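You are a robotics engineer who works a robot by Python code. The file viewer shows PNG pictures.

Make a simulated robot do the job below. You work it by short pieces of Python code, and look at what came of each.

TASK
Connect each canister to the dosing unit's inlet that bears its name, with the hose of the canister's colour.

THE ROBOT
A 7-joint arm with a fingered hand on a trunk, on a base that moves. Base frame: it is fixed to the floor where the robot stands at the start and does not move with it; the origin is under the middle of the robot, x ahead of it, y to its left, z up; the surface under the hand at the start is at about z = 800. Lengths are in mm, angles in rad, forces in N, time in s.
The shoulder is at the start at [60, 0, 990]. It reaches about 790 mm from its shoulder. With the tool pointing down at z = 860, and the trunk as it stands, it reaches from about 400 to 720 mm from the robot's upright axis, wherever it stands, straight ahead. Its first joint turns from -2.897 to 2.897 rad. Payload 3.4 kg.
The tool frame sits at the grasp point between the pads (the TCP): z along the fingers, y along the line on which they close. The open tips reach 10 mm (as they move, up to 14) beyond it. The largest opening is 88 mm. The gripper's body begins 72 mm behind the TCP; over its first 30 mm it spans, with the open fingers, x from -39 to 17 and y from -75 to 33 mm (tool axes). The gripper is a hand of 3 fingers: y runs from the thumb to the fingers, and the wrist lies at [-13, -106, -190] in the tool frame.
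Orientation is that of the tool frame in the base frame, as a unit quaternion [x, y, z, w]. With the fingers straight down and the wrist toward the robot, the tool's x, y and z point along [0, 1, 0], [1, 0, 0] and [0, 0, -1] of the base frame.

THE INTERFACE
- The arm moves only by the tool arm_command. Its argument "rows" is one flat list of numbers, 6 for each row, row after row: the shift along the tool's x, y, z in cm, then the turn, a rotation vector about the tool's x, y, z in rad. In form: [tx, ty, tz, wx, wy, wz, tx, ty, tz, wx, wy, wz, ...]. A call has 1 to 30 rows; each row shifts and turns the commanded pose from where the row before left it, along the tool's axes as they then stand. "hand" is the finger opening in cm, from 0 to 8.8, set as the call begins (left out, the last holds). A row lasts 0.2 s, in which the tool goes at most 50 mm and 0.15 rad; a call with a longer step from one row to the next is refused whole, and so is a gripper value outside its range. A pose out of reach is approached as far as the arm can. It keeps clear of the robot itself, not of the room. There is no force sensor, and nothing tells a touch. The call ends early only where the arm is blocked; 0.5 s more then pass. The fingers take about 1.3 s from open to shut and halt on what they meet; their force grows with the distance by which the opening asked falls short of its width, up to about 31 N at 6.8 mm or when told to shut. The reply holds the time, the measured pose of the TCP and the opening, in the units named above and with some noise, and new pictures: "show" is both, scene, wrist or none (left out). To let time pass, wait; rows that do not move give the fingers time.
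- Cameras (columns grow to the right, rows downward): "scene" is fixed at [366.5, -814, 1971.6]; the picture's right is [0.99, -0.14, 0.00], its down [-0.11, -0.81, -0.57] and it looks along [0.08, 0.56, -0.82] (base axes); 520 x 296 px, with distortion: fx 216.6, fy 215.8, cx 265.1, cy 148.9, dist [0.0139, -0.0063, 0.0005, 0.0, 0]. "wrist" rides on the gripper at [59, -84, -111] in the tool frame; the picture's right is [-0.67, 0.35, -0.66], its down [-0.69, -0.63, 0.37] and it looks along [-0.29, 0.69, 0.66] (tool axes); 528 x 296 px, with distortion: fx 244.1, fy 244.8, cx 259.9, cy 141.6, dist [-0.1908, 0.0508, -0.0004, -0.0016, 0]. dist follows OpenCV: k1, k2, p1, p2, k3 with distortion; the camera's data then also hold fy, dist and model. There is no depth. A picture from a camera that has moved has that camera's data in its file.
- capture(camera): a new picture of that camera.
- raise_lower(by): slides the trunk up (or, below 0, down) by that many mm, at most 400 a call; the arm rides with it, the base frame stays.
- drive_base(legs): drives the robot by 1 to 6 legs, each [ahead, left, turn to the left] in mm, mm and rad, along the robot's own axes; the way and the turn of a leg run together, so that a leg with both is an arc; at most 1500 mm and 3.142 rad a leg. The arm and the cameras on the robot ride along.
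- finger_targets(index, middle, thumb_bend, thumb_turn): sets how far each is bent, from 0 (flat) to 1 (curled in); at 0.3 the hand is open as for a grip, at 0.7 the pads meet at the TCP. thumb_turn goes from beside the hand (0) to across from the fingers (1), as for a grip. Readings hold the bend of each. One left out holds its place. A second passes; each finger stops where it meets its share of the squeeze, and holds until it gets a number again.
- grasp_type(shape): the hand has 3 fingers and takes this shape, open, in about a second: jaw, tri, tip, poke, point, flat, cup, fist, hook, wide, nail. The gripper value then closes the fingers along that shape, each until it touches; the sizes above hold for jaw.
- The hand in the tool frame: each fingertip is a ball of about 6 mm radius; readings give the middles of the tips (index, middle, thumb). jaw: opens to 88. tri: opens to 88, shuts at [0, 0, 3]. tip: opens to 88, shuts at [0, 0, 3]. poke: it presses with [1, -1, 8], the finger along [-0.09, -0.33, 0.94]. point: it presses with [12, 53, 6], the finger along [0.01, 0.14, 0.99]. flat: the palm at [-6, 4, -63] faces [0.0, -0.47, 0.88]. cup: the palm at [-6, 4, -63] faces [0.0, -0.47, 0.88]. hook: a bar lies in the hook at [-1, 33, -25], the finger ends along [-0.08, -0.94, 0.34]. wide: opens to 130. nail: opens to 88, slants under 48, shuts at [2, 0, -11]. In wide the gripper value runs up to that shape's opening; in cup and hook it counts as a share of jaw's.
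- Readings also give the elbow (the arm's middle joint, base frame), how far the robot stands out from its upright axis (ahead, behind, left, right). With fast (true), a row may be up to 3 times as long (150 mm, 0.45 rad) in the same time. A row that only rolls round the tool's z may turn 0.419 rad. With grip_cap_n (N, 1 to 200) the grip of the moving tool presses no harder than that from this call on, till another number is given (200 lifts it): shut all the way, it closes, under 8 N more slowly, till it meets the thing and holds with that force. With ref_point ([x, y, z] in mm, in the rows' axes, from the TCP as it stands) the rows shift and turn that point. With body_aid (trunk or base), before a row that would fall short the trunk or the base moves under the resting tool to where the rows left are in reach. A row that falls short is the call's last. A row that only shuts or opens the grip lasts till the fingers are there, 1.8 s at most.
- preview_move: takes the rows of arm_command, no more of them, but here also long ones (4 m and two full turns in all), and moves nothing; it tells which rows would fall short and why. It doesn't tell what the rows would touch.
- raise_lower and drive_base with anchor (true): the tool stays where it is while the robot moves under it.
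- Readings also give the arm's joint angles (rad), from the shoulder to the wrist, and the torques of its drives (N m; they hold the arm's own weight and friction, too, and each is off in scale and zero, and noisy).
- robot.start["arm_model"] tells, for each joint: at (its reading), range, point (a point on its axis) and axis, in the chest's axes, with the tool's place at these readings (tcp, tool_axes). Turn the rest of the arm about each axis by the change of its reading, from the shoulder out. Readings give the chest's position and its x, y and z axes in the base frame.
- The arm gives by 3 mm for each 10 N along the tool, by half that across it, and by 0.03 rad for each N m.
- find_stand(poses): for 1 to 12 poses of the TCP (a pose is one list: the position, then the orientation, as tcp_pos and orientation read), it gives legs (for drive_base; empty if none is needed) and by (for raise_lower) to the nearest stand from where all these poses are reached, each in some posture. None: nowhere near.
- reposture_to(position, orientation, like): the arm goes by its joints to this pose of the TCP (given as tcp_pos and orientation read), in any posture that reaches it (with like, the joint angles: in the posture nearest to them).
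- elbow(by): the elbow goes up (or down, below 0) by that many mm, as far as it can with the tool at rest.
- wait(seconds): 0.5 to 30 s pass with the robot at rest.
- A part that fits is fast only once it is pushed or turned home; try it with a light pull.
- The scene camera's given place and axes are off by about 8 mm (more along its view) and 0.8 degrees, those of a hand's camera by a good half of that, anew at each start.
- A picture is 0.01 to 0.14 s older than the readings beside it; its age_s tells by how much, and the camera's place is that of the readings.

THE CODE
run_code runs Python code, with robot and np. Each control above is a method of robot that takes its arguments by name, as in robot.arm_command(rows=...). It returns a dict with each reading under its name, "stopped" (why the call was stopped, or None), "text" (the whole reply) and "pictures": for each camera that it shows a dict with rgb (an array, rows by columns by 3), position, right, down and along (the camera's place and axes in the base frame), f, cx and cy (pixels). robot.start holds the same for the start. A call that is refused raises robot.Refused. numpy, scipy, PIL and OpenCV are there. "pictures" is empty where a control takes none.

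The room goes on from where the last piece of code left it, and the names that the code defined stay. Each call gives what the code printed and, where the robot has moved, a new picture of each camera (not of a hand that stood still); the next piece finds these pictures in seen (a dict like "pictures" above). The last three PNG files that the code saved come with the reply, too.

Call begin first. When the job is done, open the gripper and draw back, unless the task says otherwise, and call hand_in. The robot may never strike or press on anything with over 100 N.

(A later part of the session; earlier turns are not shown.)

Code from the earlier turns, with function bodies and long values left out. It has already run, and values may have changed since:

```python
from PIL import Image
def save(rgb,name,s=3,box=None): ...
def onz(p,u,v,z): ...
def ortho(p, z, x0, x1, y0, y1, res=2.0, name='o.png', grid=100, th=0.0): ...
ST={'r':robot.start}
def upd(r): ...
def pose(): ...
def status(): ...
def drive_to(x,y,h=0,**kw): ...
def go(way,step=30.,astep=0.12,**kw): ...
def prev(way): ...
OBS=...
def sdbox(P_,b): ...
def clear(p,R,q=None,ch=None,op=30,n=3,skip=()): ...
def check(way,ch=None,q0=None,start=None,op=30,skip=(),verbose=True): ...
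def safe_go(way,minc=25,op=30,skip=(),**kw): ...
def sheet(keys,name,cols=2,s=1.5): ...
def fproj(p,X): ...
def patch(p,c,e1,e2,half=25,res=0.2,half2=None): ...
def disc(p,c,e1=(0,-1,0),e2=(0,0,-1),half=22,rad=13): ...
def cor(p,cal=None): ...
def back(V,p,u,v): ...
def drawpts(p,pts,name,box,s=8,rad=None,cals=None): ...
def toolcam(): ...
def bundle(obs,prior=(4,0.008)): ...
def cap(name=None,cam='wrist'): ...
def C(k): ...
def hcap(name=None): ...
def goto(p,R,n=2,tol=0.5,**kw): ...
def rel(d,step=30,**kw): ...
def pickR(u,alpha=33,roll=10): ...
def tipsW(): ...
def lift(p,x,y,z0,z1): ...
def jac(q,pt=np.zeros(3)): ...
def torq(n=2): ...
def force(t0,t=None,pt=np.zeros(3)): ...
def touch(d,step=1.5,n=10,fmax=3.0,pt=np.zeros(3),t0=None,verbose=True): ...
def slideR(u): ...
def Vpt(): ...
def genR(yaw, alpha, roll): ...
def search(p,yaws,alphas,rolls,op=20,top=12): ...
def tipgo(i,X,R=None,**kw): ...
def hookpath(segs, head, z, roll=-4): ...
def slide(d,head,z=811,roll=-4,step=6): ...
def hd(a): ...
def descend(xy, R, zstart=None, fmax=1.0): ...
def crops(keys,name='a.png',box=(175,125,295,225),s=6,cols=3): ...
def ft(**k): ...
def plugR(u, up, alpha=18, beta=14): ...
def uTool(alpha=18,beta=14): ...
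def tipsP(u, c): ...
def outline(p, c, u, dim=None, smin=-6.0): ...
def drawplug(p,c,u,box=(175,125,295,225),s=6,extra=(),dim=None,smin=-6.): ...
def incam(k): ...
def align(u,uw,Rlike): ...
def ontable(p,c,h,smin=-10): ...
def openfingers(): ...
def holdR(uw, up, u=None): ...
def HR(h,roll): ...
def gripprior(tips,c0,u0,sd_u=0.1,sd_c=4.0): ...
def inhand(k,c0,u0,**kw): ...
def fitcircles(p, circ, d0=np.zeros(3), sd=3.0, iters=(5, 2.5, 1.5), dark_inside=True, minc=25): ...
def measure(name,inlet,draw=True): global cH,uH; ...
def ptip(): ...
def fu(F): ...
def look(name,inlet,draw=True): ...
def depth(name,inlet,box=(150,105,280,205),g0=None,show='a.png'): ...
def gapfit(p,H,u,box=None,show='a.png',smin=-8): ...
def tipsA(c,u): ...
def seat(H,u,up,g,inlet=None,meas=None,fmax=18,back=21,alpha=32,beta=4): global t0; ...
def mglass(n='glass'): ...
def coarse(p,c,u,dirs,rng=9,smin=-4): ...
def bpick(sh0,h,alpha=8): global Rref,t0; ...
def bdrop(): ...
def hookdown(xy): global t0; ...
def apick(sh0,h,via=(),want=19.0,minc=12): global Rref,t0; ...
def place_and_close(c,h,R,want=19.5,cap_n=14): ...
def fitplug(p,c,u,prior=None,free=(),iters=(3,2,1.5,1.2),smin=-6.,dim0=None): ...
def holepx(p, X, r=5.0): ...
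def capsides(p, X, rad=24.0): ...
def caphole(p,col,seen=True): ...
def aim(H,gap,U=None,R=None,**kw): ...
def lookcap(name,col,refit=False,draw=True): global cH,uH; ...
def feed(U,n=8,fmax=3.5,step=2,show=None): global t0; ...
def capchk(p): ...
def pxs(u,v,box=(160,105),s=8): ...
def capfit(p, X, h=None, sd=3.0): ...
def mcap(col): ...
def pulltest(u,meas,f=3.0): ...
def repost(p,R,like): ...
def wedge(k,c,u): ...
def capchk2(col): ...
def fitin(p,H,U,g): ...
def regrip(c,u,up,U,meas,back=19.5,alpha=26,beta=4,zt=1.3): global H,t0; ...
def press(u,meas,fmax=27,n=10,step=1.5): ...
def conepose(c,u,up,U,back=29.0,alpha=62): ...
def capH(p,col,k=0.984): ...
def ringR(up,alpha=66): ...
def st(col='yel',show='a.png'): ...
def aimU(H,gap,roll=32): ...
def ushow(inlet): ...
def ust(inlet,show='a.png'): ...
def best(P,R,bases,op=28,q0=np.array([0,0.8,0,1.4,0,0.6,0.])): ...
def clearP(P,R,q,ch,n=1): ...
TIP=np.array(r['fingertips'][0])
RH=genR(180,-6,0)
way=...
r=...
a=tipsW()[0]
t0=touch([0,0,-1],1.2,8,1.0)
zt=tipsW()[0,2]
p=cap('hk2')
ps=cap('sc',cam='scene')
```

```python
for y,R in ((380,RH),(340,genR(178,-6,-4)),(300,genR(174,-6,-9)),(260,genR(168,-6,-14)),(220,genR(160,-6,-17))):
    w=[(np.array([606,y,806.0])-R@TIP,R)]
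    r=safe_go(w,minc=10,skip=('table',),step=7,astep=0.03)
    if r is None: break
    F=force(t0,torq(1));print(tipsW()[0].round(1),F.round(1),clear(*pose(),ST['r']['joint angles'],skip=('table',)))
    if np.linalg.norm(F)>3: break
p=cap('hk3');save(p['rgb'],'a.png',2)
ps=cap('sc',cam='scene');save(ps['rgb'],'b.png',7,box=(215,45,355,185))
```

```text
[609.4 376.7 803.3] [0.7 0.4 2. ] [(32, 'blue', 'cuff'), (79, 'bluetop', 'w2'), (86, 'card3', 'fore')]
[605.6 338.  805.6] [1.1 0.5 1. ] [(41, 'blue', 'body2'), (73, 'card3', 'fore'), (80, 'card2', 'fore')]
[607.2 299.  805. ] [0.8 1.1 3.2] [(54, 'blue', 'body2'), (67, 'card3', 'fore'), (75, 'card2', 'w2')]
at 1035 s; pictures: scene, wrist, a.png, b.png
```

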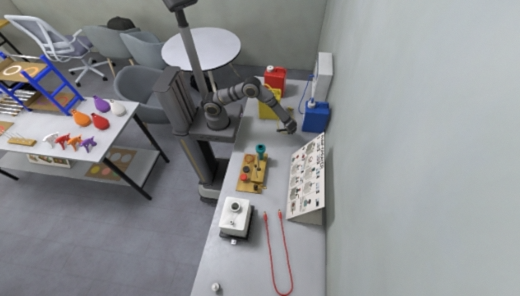

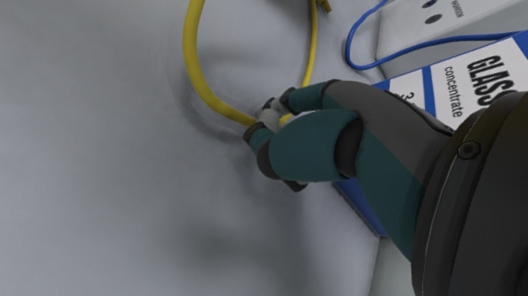

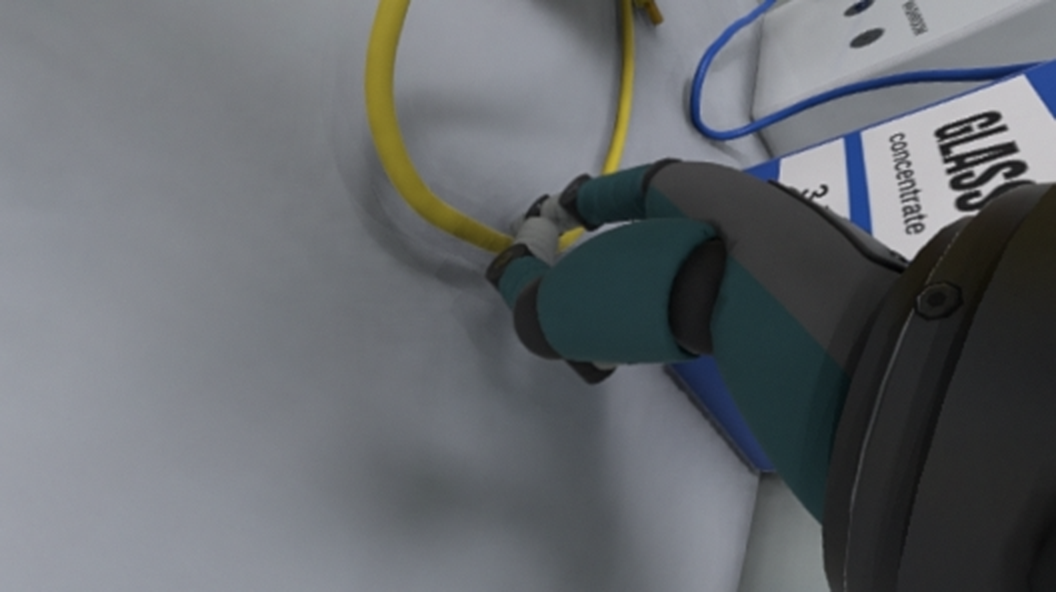

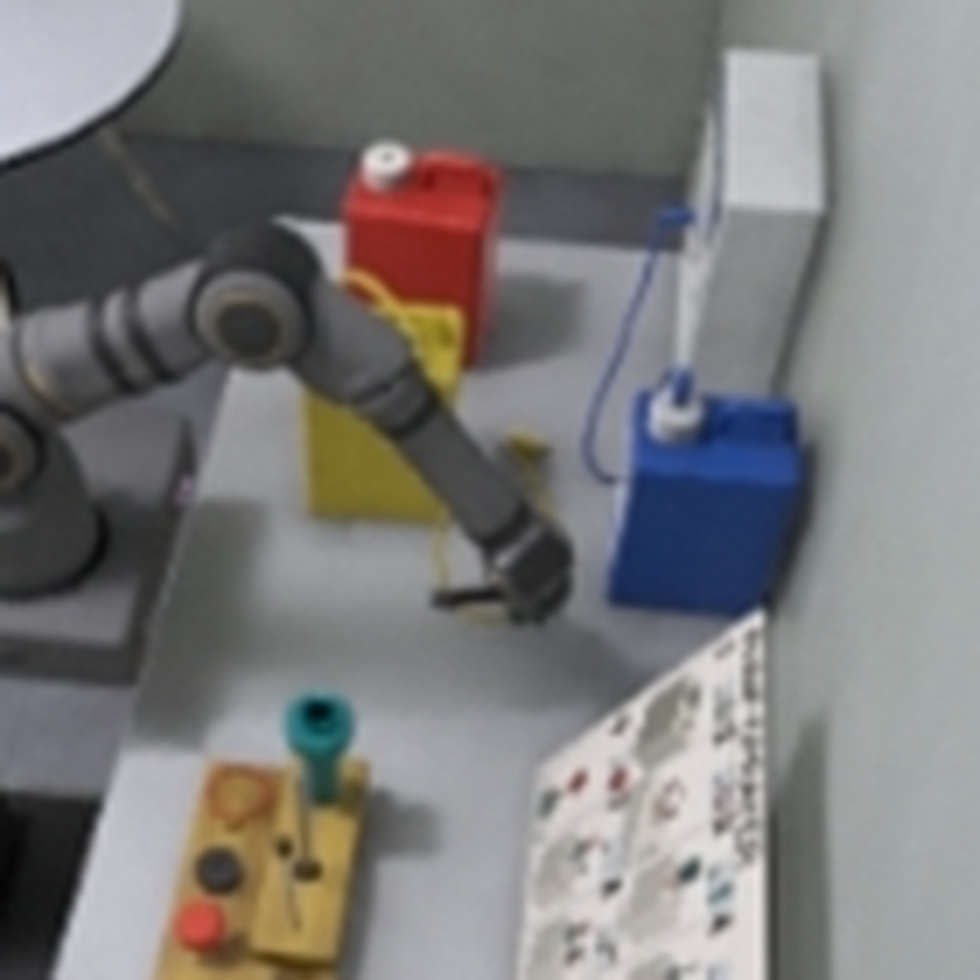

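```python
for y,R in ((260,genR(168,-6,-14)),(220,genR(160,-6,-17)),(185,genR(150,-6,-18)),(150,genR(140,-6,-18))):
    w=[(np.array([595,y,808.0])-R@TIP,R)]
    r=safe_go(w,minc=10,skip=('table',),step=7,astep=0.03)
    if r is None: break
    F=force(t0,torq(1));print(tipsW()[0].round(1),F.round(1),clear(*pose(),ST['r']['joint angles'],skip=('table',)))
    if np.linalg.norm(F[:2])>2.2: break
p=cap('hk4');save(p['rgb'],'a.png',2)
ps=cap('sc',cam='scene');save(ps['rgb'],'b.png',7,box=(215,45,355,185))
```

```text
[595.6 256.5 807.8] [0.9 1.  2.1] [(67, 'card2', 'cuff'), (75, 'card', 'th'), (80, 'card3', 'fore')]
[594.8 217.8 808.6] [1.5 1.8 1.7] [(55, 'card2', 'cuff'), (58, 'card', 'th'), (64, 'teal', 'cam')]
at 1040 s; pictures: scene, wrist, a.png, b.png
```

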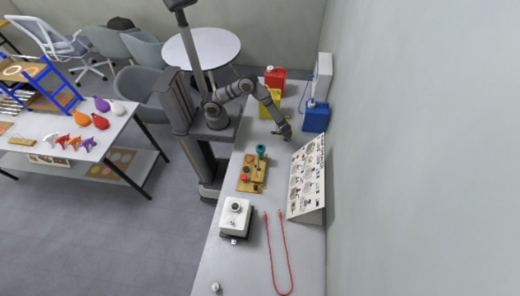

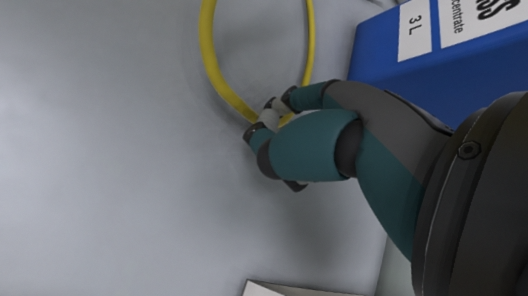

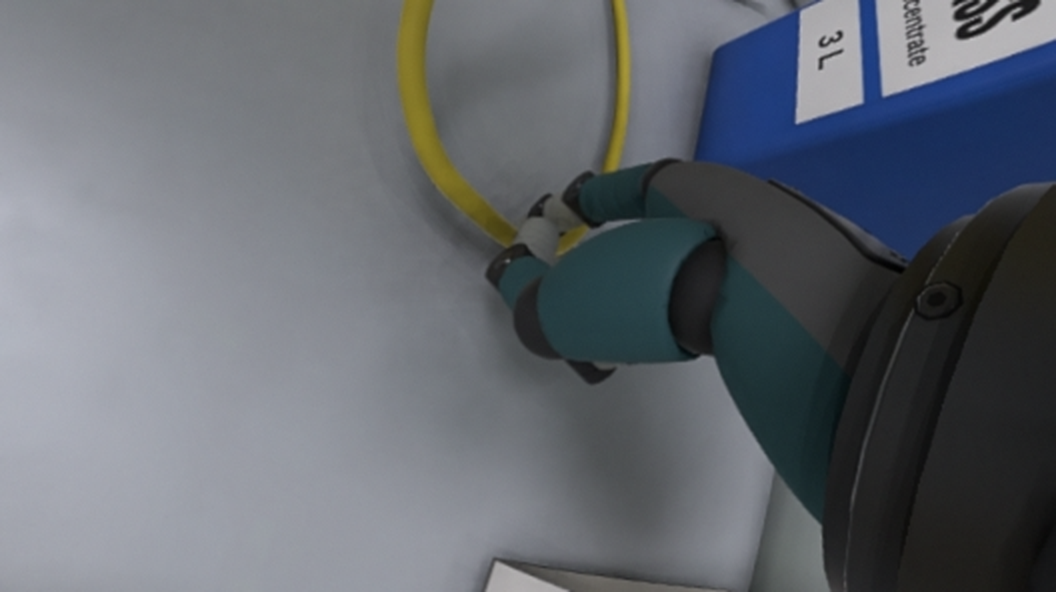

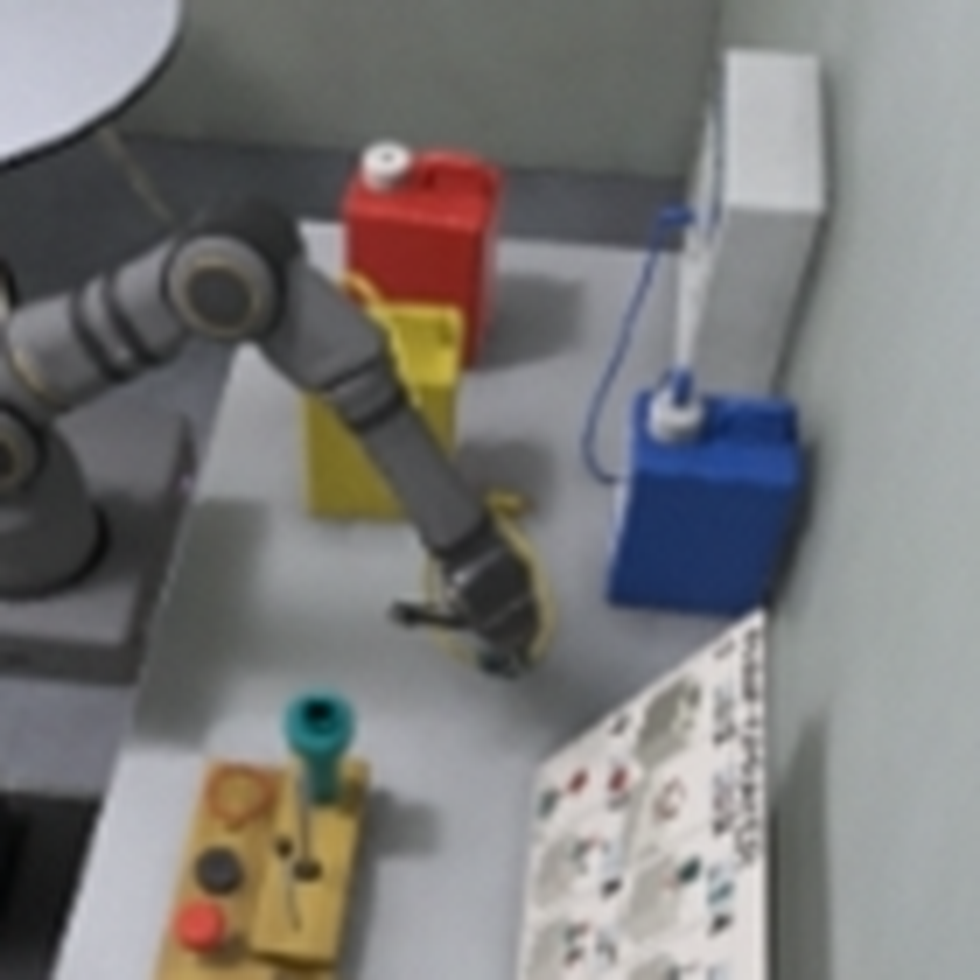

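```python
t0=torq(2)
for y,R in ((185,genR(150,-6,-18)),(150,genR(140,-6,-20)),(115,genR(130,-6,-22))):
    w=[(np.array([585,y,808.0])-R@TIP,R)]
    r=safe_go(w,minc=10,skip=('table',),step=7,astep=0.03)
    if r is None: break
    F=force(t0,torq(1));print(tipsW()[0].round(1),F.round(1),clear(*pose(),ST['r']['joint angles'],skip=('table',)))
    if np.linalg.norm(F[:2])>2.5: break
ps=cap('sc',cam='scene');save(ps['rgb'],'b.png',7,box=(215,45,355,185))
```

```text
[583.8 182.2 806.2] [-0.   0.1  1.2] [(42, 'teal', 'cam'), (55, 'card', 'body2'), (61, 'card2', 'cuff')]
[585.7 148.1 809.2] [-0.   0.5  1.3] [(31, 'teal', 'cam'), (43, 'card', 'fi'), (46, 'kit', 'th')]
[582.7 110.3 807.9] [0.4 0.9 0.6] [(20, 'teal', 'cam'), (35, 'card', 'kn'), (35, 'kit', 'th')]
at 1049 s; pictures: scene, wrist, b.png
```

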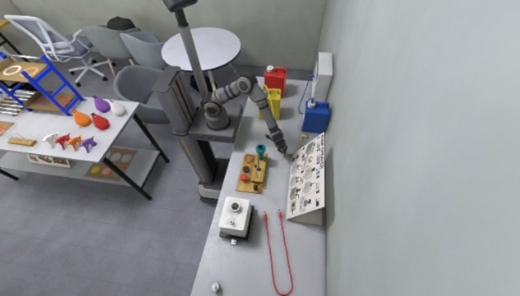

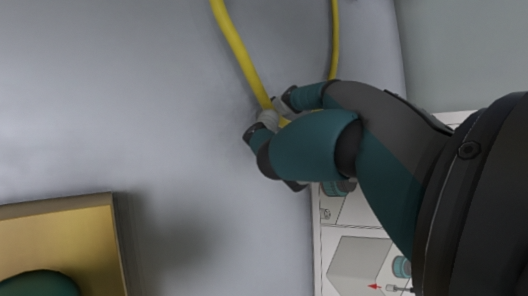

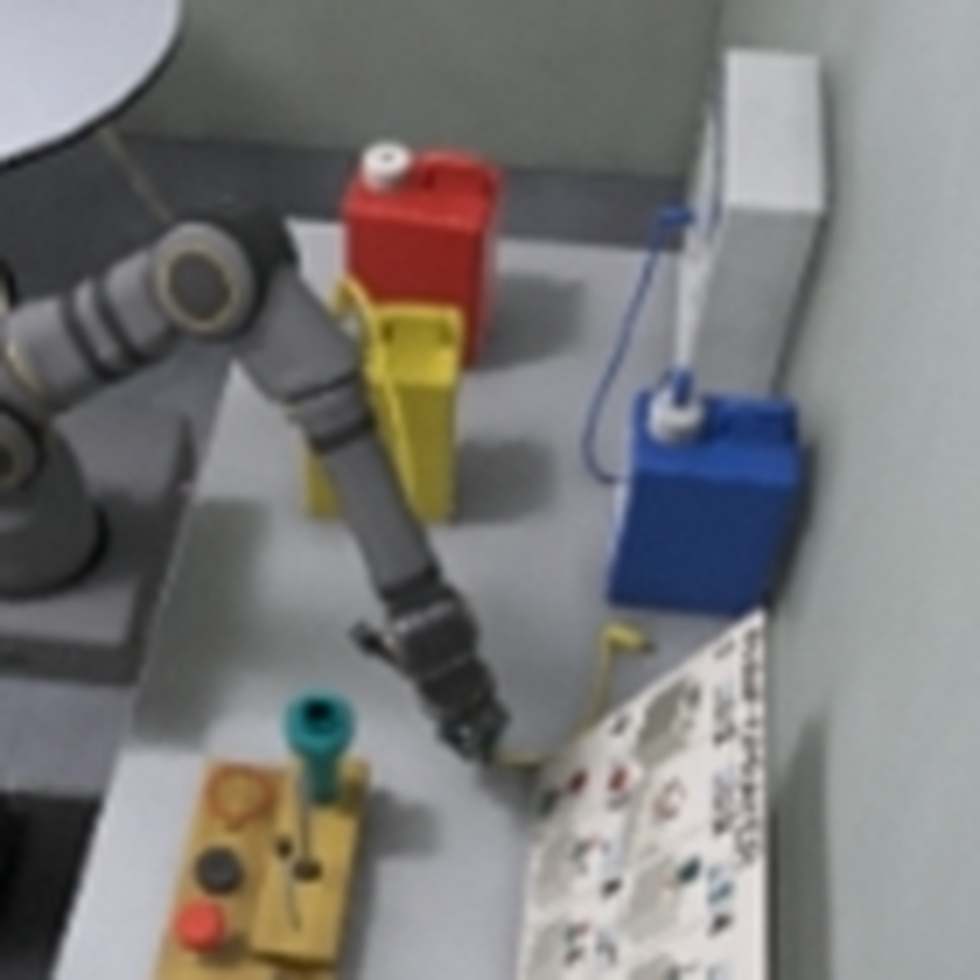

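```python
R=pose()[1];tipgo(0,[578,150,810],R,step=8);tipgo(0,[578,160,900],R,step=15)
R2=genR(90,0,-10);r=safe_go([(np.array([640,190,930])-R2@TIP,R2)],skip=('table',),minc=15);status()
p=cap('hk5');save(p['rgb'],'a.png',2);ortho(p,805,480,800,60,420,0.5,'b.png',50);
ps=cap('sc',cam='scene');save(ps['rgb'],'c.png',7,box=(215,45,355,185))
```

```text
t 1054.7 tcpT [587.2 177.4 942.4] x [-0.     1.     0.004] y [ 0.986  0.001 -0.169] z [-0.169  0.004 -0.986] w 80.6 
 q [-0.621, 0.48, -0.792, 2.004, 0.922, 0.447, -0.808] base [ 89.692 187.145   0.002] chestz 1110.5 elbow [ 283.  253. 1330.]
at 1056 s; pictures: scene, wrist, a.png, b.png, c.png
```

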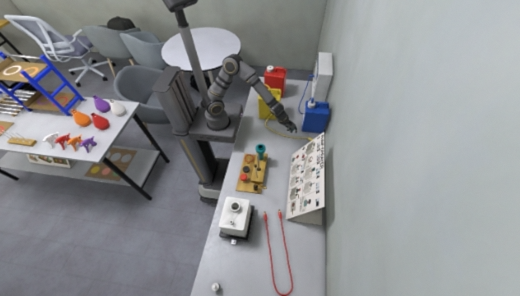

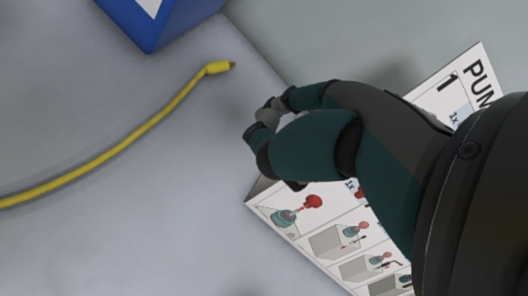

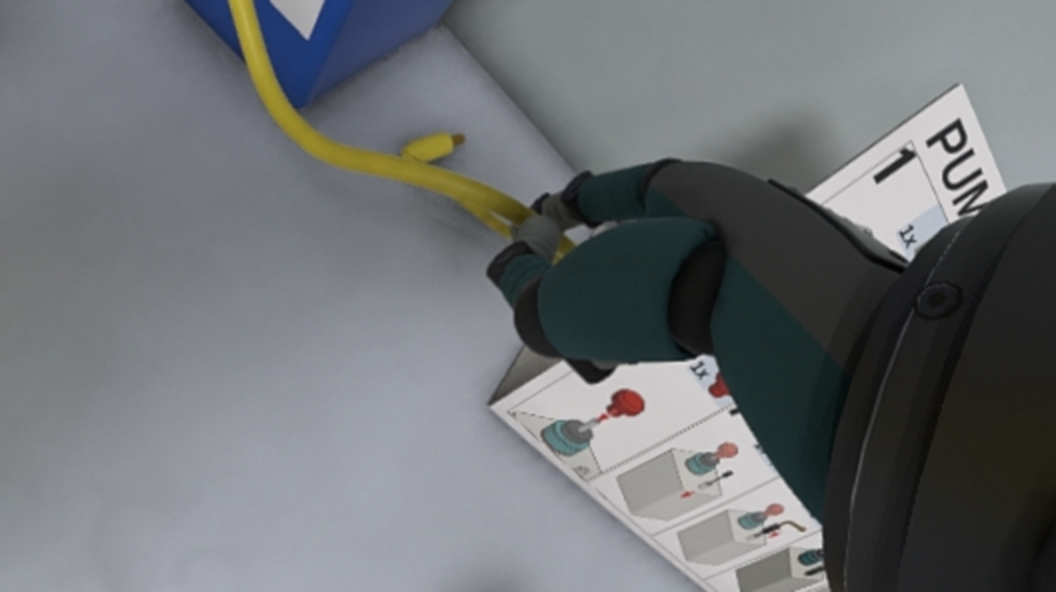

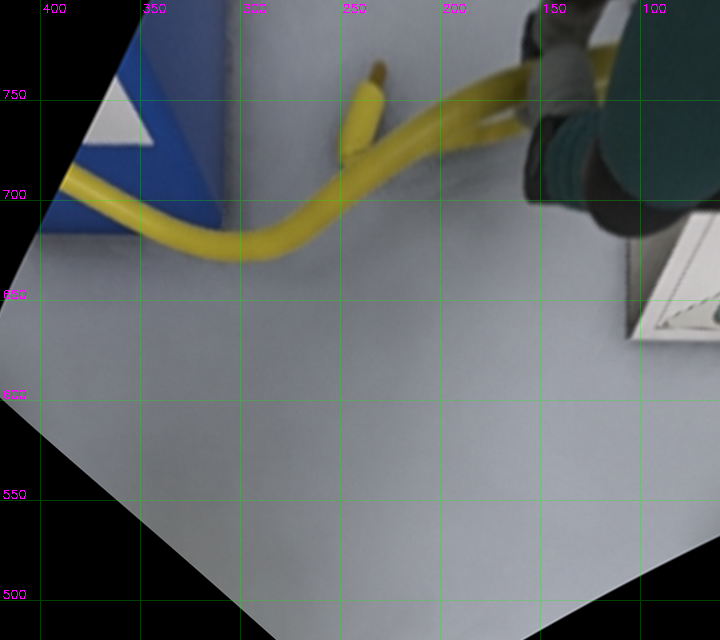

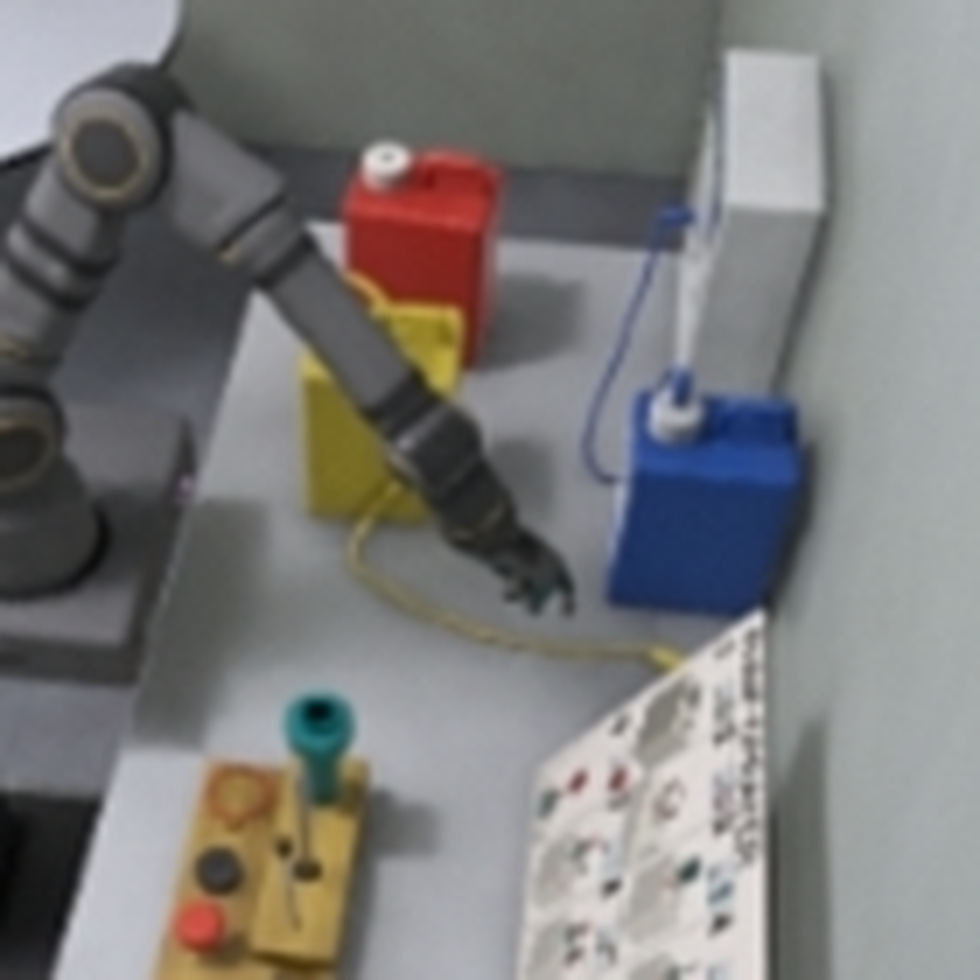

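```python
p=cap('hk6');print([onz(p,u_,v_,804).round(0) for u_,v_ in [(205,72),(180,97),(150,124),(110,152),(60,180),(10,202)]])
RH=genR(125,-4,-10);RE=genR(115,0,-22)
way=[(np.array([665,268,860])-RH@TIP,RH),(np.array([665,268,807])-RH@TIP,RH),(np.array([620,205,807])-RH@TIP,RH),(np.array([545,165,807])-RE@TIP,RE)]
res=check(way,skip=('table',))
```

```text
[array([729., 249., 804.]), array([676., 247., 804.]), array([625., 248., 804.]), array([575., 256., 804.]), array([525., 270., 804.]), array([489., 284., 804.])]
  -> [628. 227. 869.] ikerr 0.0 q [-0.32  0.73 -0.4   1.76  1.13  0.5  -1.54] worst (47, 'blue', 'kn')
  -> [628. 227. 816.] ikerr 0.0 q [-0.23  0.86 -0.29  1.72  1.28  0.41 -1.71] worst (47, 'blue', 'kn')
  -> [583. 164. 816.] ikerr 0.0 q [-0.05  0.76 -0.26  1.91  1.43  0.44 -2.05] worst (44, 'teal', 'fore')
  -> [504. 132. 827.] ikerr 0.0 q [-0.22  0.67 -0.5   2.09  1.16  0.49 -1.63] worst (22, 'teal', 'w2')
at 1056 s; pictures: none, as the robot has not moved
```

```python
go([way[0]],step=20);tipgo(0,[665,270,822],RH,step=12);a=tipsW()[0];rel([665-a[0],270-a[1],811-a[2]])
t0=touch([0,0,-1],1.2,8,0.8,verbose=False);rel([0,0,0.8]);zt=tipsW()[0,2];print(tipsW()[0])
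tipgo(0,[620,205,zt],RH,step=6);print(tipsW()[0].round(1),force(t0,torq(1)).round(1))
tipgo(0,[555,165,zt+1],RE,step=6,astep=0.03);print(tipsW()[0].round(1),force(t0,torq(1)).round(1))
ps=cap('sc',cam='scene');save(ps['rgb'],'c.png',7,box=(215,45,355,185))
```

```text
[666.019 268.8   805.135]
[618.9 207.8 806.3] [-0.6 -0.8  2.1]
[555.5 163.4 806.3] [0.4 0.3 4. ]
at 1074 s; pictures: scene, wrist, c.png
```

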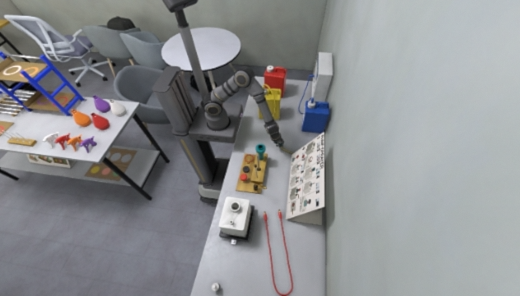

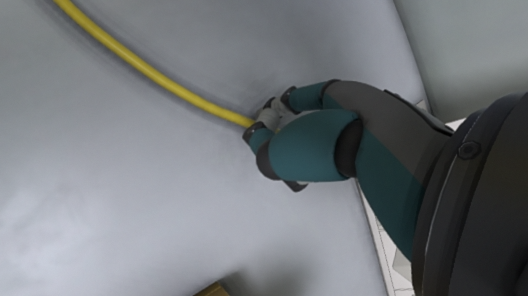

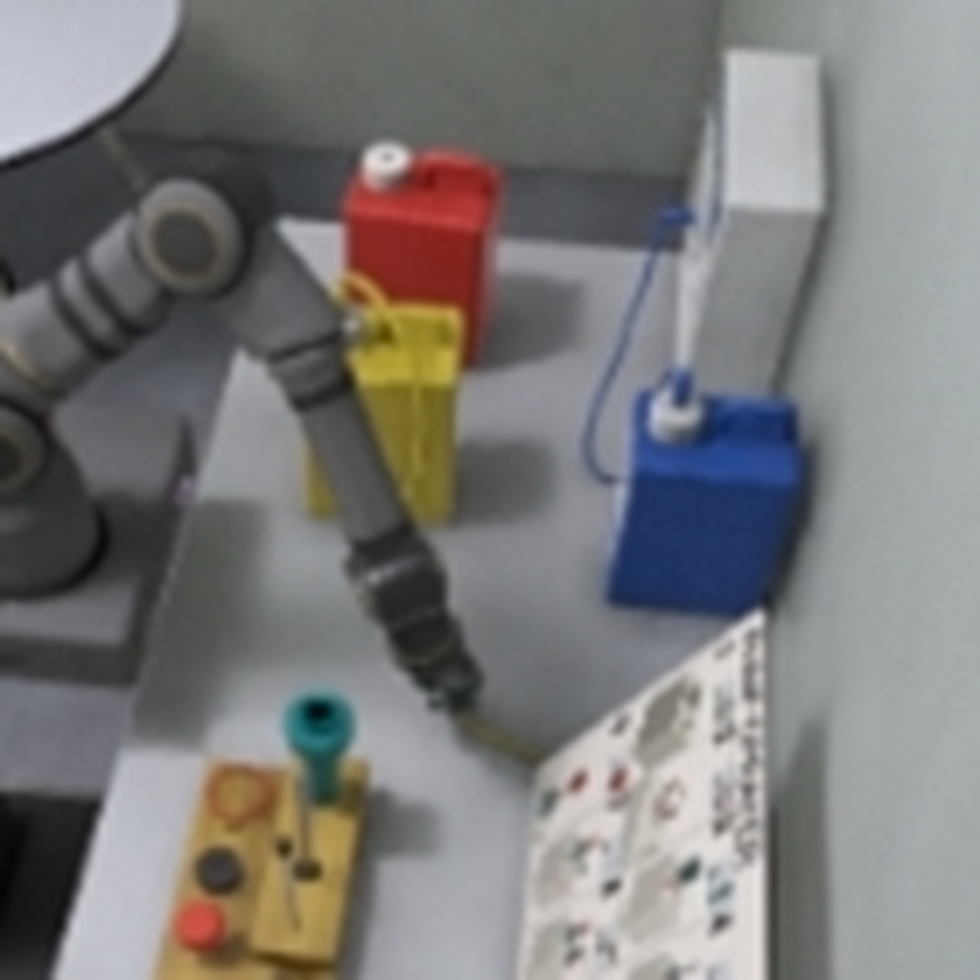

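```python
tipgo(0,[575,205,809],RE,step=8);tipgo(0,[580,215,880],RE,step=15)
R2=genR(90,0,-10);r=safe_go([(np.array([630,150,960])-R2@TIP,R2)],skip=('table',),minc=15);status()
p=cap('hk7');save(p['rgb'],'a.png',2);ortho(p,805,480,850,40,420,0.5,'b.png',50);
ps=cap('sc',cam='scene');save(ps['rgb'],'c.png',7,box=(215,45,355,185))
```

```text
t 1078.7 tcpT [577.6 135.1 970.1] x [-0.004  1.     0.001] y [ 0.985  0.004 -0.174] z [-0.174  0.    -0.985] w 0.1 
 q [-0.583, 0.408, -0.871, 1.998, 0.833, 0.532, -0.831] base [ 89.692 187.145   0.002] chestz 1110.8 elbow [ 264.  236. 1338.]
at 1079 s; pictures: scene, wrist, a.png, b.png, c.png
```

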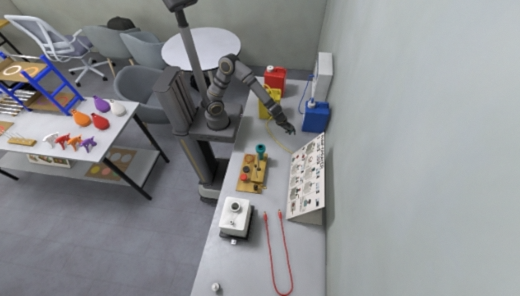

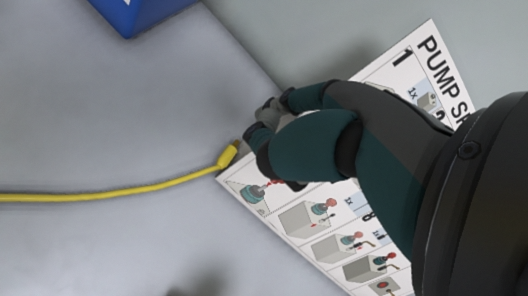

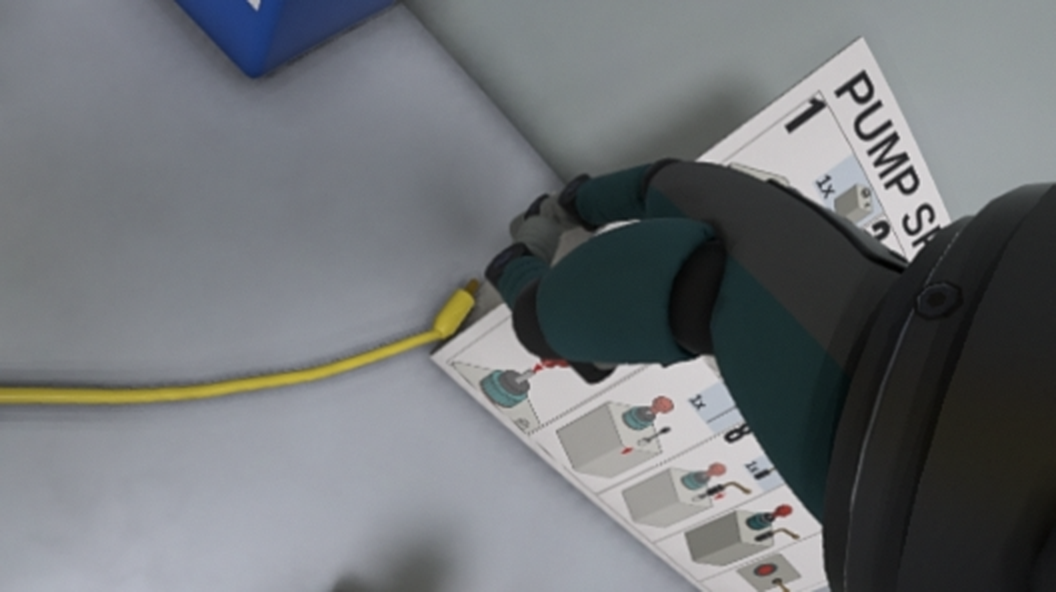

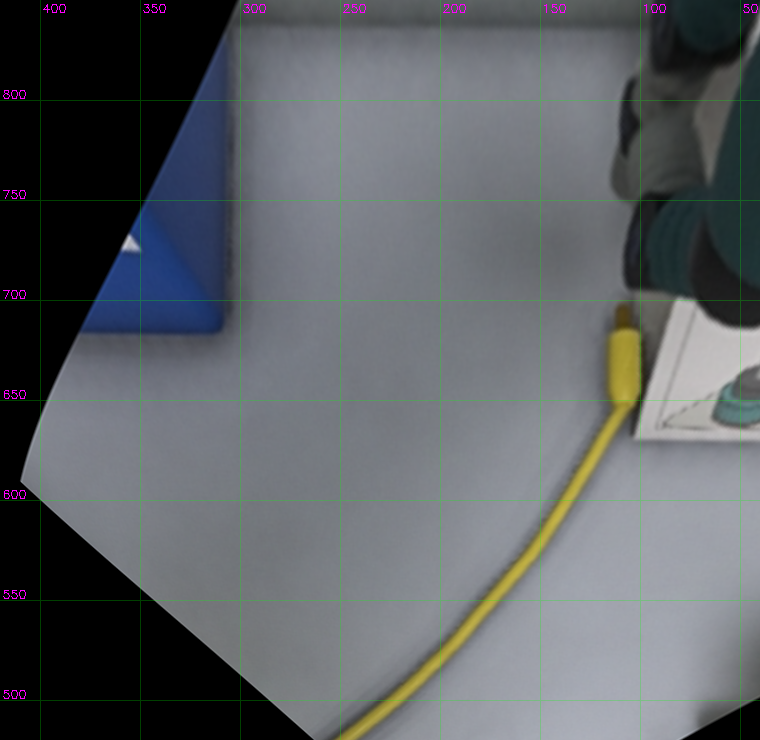

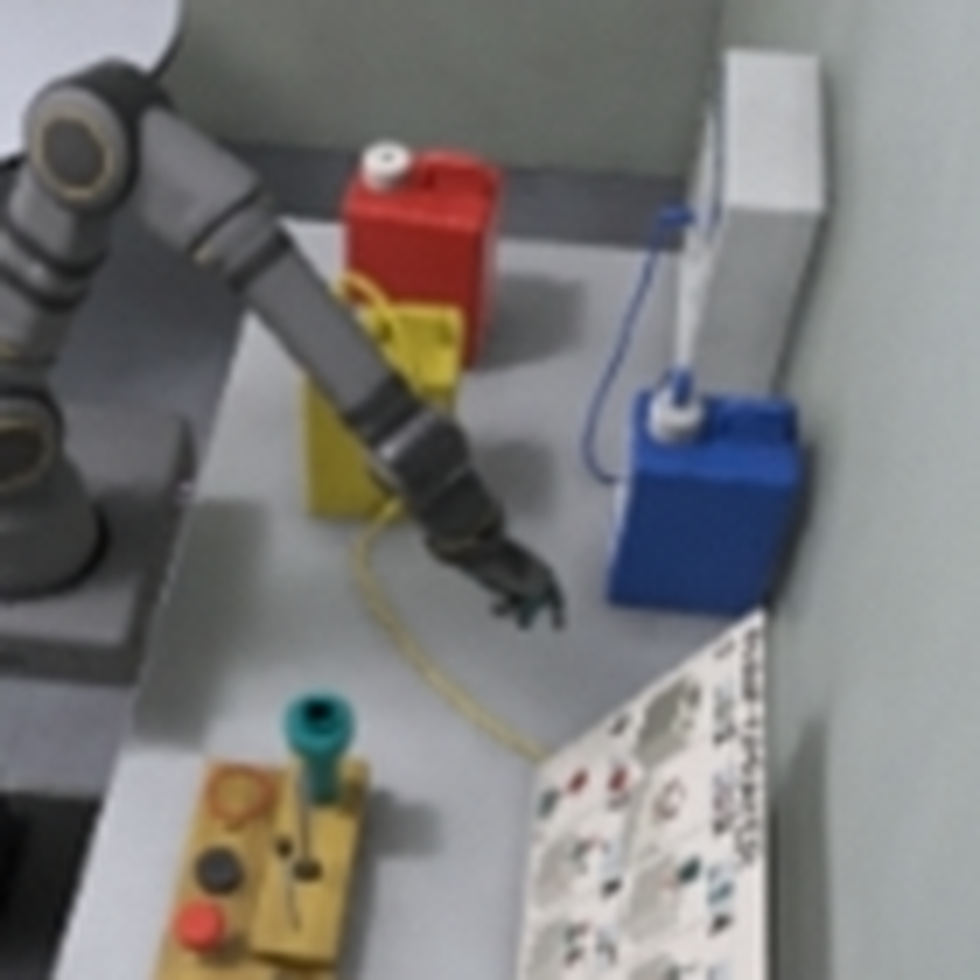

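```python
RH=genR(80,0,-14)
way=[(np.array([606,106,860])-RH@TIP,RH),(np.array([606,106,807])-RH@TIP,RH),(np.array([640,160,807])-RH@TIP,RH)]
res=check(way,skip=('table',))
print([ (k,round(float(sdbox(np.array([[606,106,807.],[612,104,840],[605,104,870]]),b).min()))) for k,b in OBS.items() if k.startswith('card')])
```

```text
-> [551. 103. 872.] ikerr 0.0 q [-0.32  0.6  -0.64  2.06  1.17  0.37 -1.05] worst (31, 'teal', 'cuff')
  -> [551. 103. 819.] ikerr 0.0 q [-0.21  0.75 -0.5   2.02  1.53  0.31 -1.39] worst (12, 'teal', 'w2')
  -> [585. 157. 819.] ikerr 0.0 q [-0.41  0.83 -0.58  1.92  1.35  0.32 -1.02] worst (19, 'card', 'fi')
[('card', 22), ('card2', 49), ('card3', 106), ('card4', 177)]
at 1079 s; pictures: none, as the robot has not moved
```

```python
RH=genR(62,0,-12)
way=[(np.array([603,108,860])-RH@TIP,RH),(np.array([603,108,807])-RH@TIP,RH),(np.array([630,165,807])-RH@TIP,RH)]
res=check(way,skip=('table',))
if min(r_[1] for r_ in res)[0]>10:
    go([way[0]],step=20);tipgo(0,[603,108,822],RH,step=12);a=tipsW()[0];rel([603-a[0],108-a[1],812-a[2]])
    t0=touch([0,0,-1],1.2,8,0.8,verbose=False);rel([0,0,1.0]);zt=tipsW()[0,2];print(tipsW()[0])
    tipgo(0,[615,140,zt+.5],RH,step=6);print(tipsW()[0].round(1),force(t0,torq(1)).round(1))
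    tipgo(0,[635,172,zt+.5],RH,step=6);print(tipsW()[0].round(1),force(t0,torq(1)).round(1))
    tipgo(0,[628,150,zt+3],RH,step=6);tipgo(0,[620,150,900],RH,step=15)
    p=cap('hk8');ortho(p,805,480,850,40,420,0.5,'b.png',50);
```

```text
-> [549. 122. 870.] ikerr 0.0 q [-0.57  0.64 -0.78  2.12  1.11  0.26 -0.57] worst (42, 'teal', 'cuff')
  -> [549. 122. 817.] ikerr 0.0 q [-0.51  0.82 -0.7   2.08  1.66  0.26 -1.04] worst (34, 'teal', 'w2')
  -> [576. 179. 817.] ikerr 0.0 q [-0.74  0.93 -0.8   1.98  1.39  0.31 -0.54] worst (32, 'card', 'fi')
[603.432 109.694 806.319]
[613.2 139.1 806. ] [ 1.1  0.2 -2.1]
[636.2 171.9 804.8] [ 2.5  1.  -4.8]
at 1104 s; pictures: scene, wrist, b.png
```

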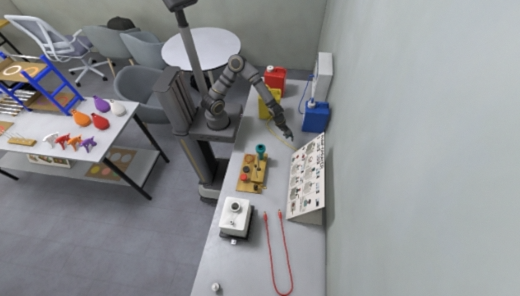

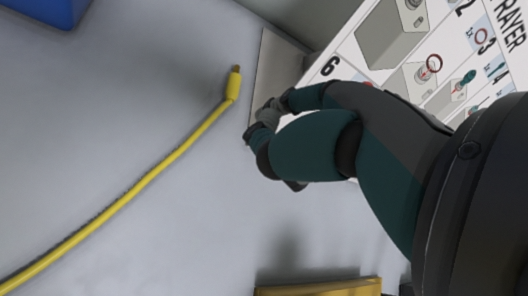

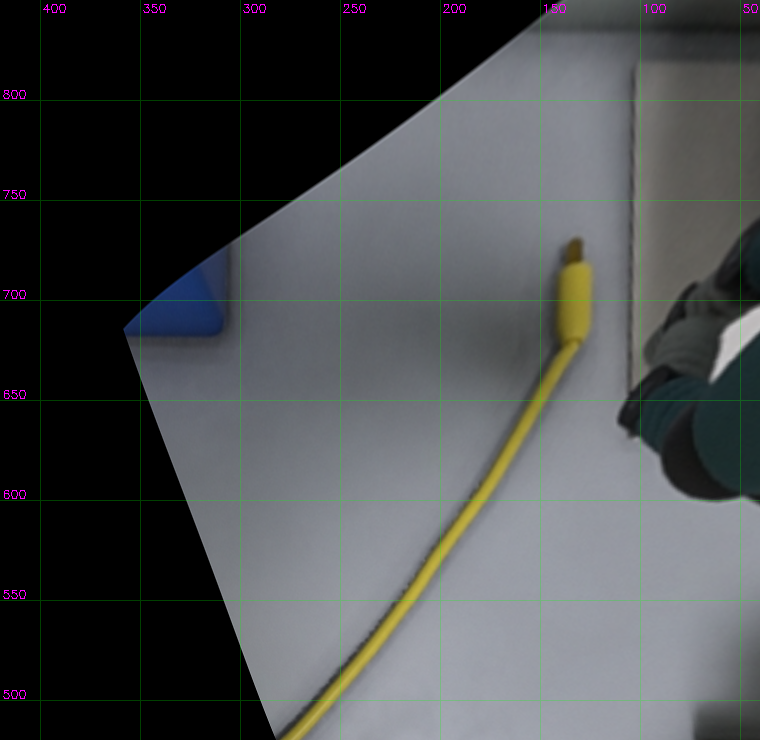

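```python
RH=genR(50,0,-8)
way=[(np.array([652,129,860])-RH@TIP,RH),(np.array([652,129,807])-RH@TIP,RH),(np.array([690,185,807])-RH@TIP,RH)]
res=check(way,skip=('table',))
if min(r_[1] for r_ in res)[0]>5:
    go([way[0]],step=20);tipgo(0,[652,129,822],RH,step=12);a=tipsW()[0];rel([652-a[0],129-a[1],812-a[2]])
    t0=touch([0,0,-1],1.2,8,0.8,verbose=False);rel([0,0,1.0]);zt=tipsW()[0,2];print(tipsW()[0])
    tipgo(0,[685,180,zt+.5],RH,step=5);print(tipsW()[0].round(1),force(t0,torq(1)).round(1))
    tipgo(0,[670,160,zt+3],RH,step=6);tipgo(0,[650,160,900],RH,step=15)
    p=cap('hk9');ortho(p,805,480,850,40,420,0.5,'b.png',50);
```

```text
-> [602. 155. 867.] ikerr 0.0 q [-0.84  0.94 -0.99  1.92  1.04  0.4  -0.  ] worst (25, 'card2', 'kn')
  -> [602. 155. 814.] ikerr 0.0 q [-0.72  1.02 -0.82  1.88  1.15  0.27 -0.09] worst (12, 'card', 'fi')
  -> [640. 211. 814.] ikerr 0.0 q [-0.87  1.21 -0.95  1.67  1.05  0.46  0.25] worst (40, 'card', 'kn')
[651.227 127.391 804.814]
[685.4 180.4 805.8] [ 1.4  0.2 -2.4]
at 1127 s; pictures: scene, wrist, b.png
```

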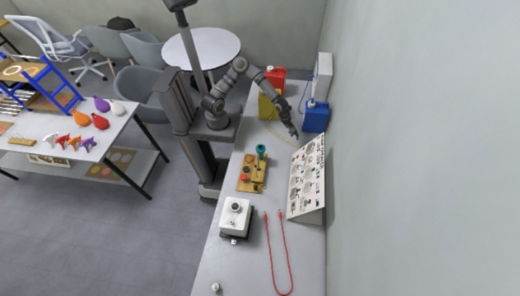

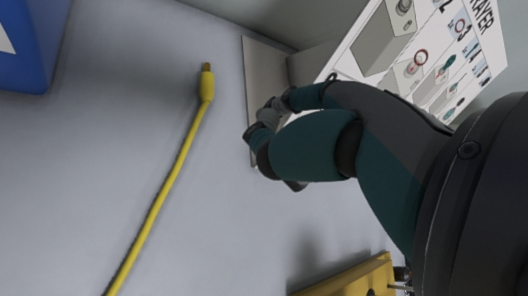

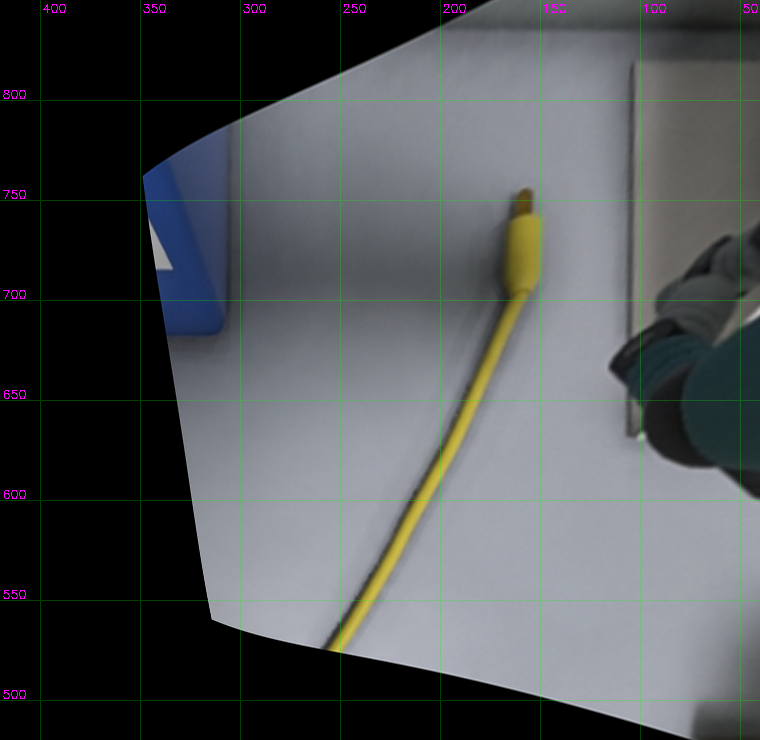

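```python
sh,h=ontable(p,[742,158],0)
rel([-20,20,40]);r=upd(robot.grasp_type(shape='jaw'));upd(robot.arm_command(rows=[0]*12,hand=3.0))
Ra=plugR(hd(h),[0,0,1],16,14);xy=sh[:2]-hd(h)[:2]*19.5
way=[([690,175,930],Ra),(np.r_[xy,880],Ra),(np.r_[xy,811],Ra)]
res=check(way,skip=('table',));prev(way);status()
print(clear(np.r_[xy,811],Ra,res[-1][2],n=5,skip=('table',)))
```

```text
shoulder [735.5 159.4 807.7] heading 0.7 rms 0.48
  -> [690. 175. 930.] ikerr 0.0 q [-1.02  1.41 -1.41  1.55  0.92  0.78  1.14] worst (24, 'card3', 'fi')
  -> [716. 159. 880.] ikerr 0.0 q [-0.88  1.52 -1.34  1.38  0.95  0.74  1.2 ] worst (7, 'card2', 'fi')
  -> [716. 159. 811.] ikerr 0.0 q [-0.84  1.67 -1.28  1.29  0.99  0.68  1.3 ] worst (7, 'card', 'fi')
every row is in reach
fingertips at the last pose, as now bent (base frame): [[739.0, -71.0, 813.0], [726.0, -71.0, 809.0], [736.0, -28.0, 809.0]]
t 1130.6 tcpT [582.2 204.8 945.5] x [ 0.647  0.762 -0.002] y [ 0.754 -0.641 -0.14 ] z [-0.108  0.089 -0.99 ] w 29.6 
 q [-1.197, 0.89, -1.311, 1.984, 0.867, 0.625, 0.229] base [ 89.692 187.145   0.002] chestz 1110.5 elbow [ 255.  375. 1269.]
[(7, 'card', 'fi'), (11, 'card2', 'fi'), (11, 'yeltop', 'upper'), (22, 'yel', 'fore'), (23, 'blue', 'fore')]
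at 1131 s; pictures: scene, wrist
```

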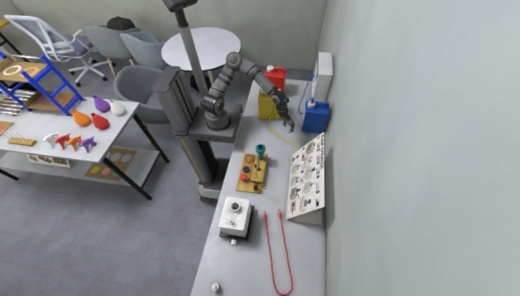

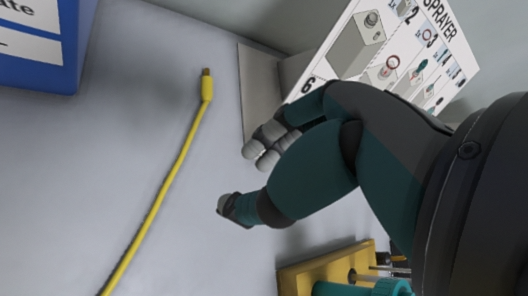

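```python
r=upd(robot.elbow(by=70));status()
res=check(way,skip=('table',));print(clear(np.r_[xy,811],Ra,res[-1][2],n=5,skip=('table',)))
```

```text
t 1132.2 tcpT [582.3 204.8 945.7] x [ 0.648  0.762 -0.   ] y [ 0.755 -0.641 -0.139] z [-0.106  0.09  -0.99 ] w 29.7 
 q [-0.827, 0.482, -0.777, 1.986, -0.106, 0.464, 0.96] base [ 89.692 187.145   0.002] chestz 1111.2 elbow [ 263.  282. 1332.]
  -> [690. 175. 930.] ikerr 0.0 q [-0.85  1.02 -0.96  1.55  0.09  0.6   1.64] worst (24, 'card3', 'fi')
  -> [716. 159. 880.] ikerr 0.0 q [-0.71  1.18 -0.89  1.38  0.13  0.57  1.66] worst (7, 'card2', 'fi')
  -> [716. 159. 811.] ikerr 0.0 q [-0.67  1.36 -0.86  1.3   0.16  0.51  1.74] worst (7, 'card', 'fi')
[(7, 'card', 'fi'), (11, 'card2', 'fi'), (23, 'blue', 'fore'), (35, 'card3', 'body2'), (48, 'bluetop', 'fore')]
at 1132 s; pictures: scene, wrist
```

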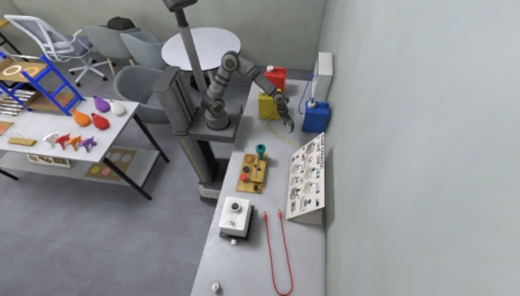

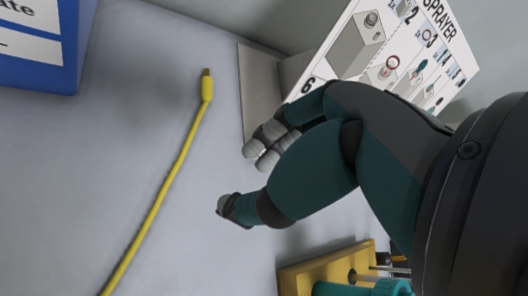

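```python
go([([690,178,930],Ra),(np.r_[xy+[0,10],850],Ra)],step=20);status();print(clear(*pose(),ST['r']['joint angles'],skip=('table',)))
openfingers();p=cap('pk');sh,h=ontable(p,[738,159],0,smin=-20)
Image.fromarray(drawplug(p,sh,hd(h),smin=-24,box=(150,110,280,220),s=7)).save('a.png')
Ra=plugR(hd(h),[0,0,1],16,14);xy=sh[:2]-hd(h)[:2]*19.5;print(xy)
```

```text
t 1134.8 tcpT [718.4 172.2 852.6] x [0.929 0.255 0.266] y [ 0.247 -0.967  0.066] z [ 0.274  0.005 -0.962] w 29.7 
 q [-0.707, 1.258, -0.878, 1.332, 0.148, 0.567, 1.702] base [ 89.692 187.145   0.002] chestz 1111.2 elbow [ 361.  337. 1171.]
[(12, 'blue', 'cam'), (20, 'card2', 'fi'), (26, 'card3', 'kn')]
{'index': 0.54, 'middle': 0.57, 'thumb_bend': 0.56, 'thumb_turn': 0.96} -> [0.54, 0.56, 0.56, 0.98] [[4.7, 23.1, 2.9], [-9.3, 22.3, 3.4], [4.1, -22.7, 1.9]] 30.8
shoulder [736.5 160.2 807.7] heading 358.2 rms 0.3
[716.99  160.792]
at 1136 s; pictures: scene, wrist, a.png
```

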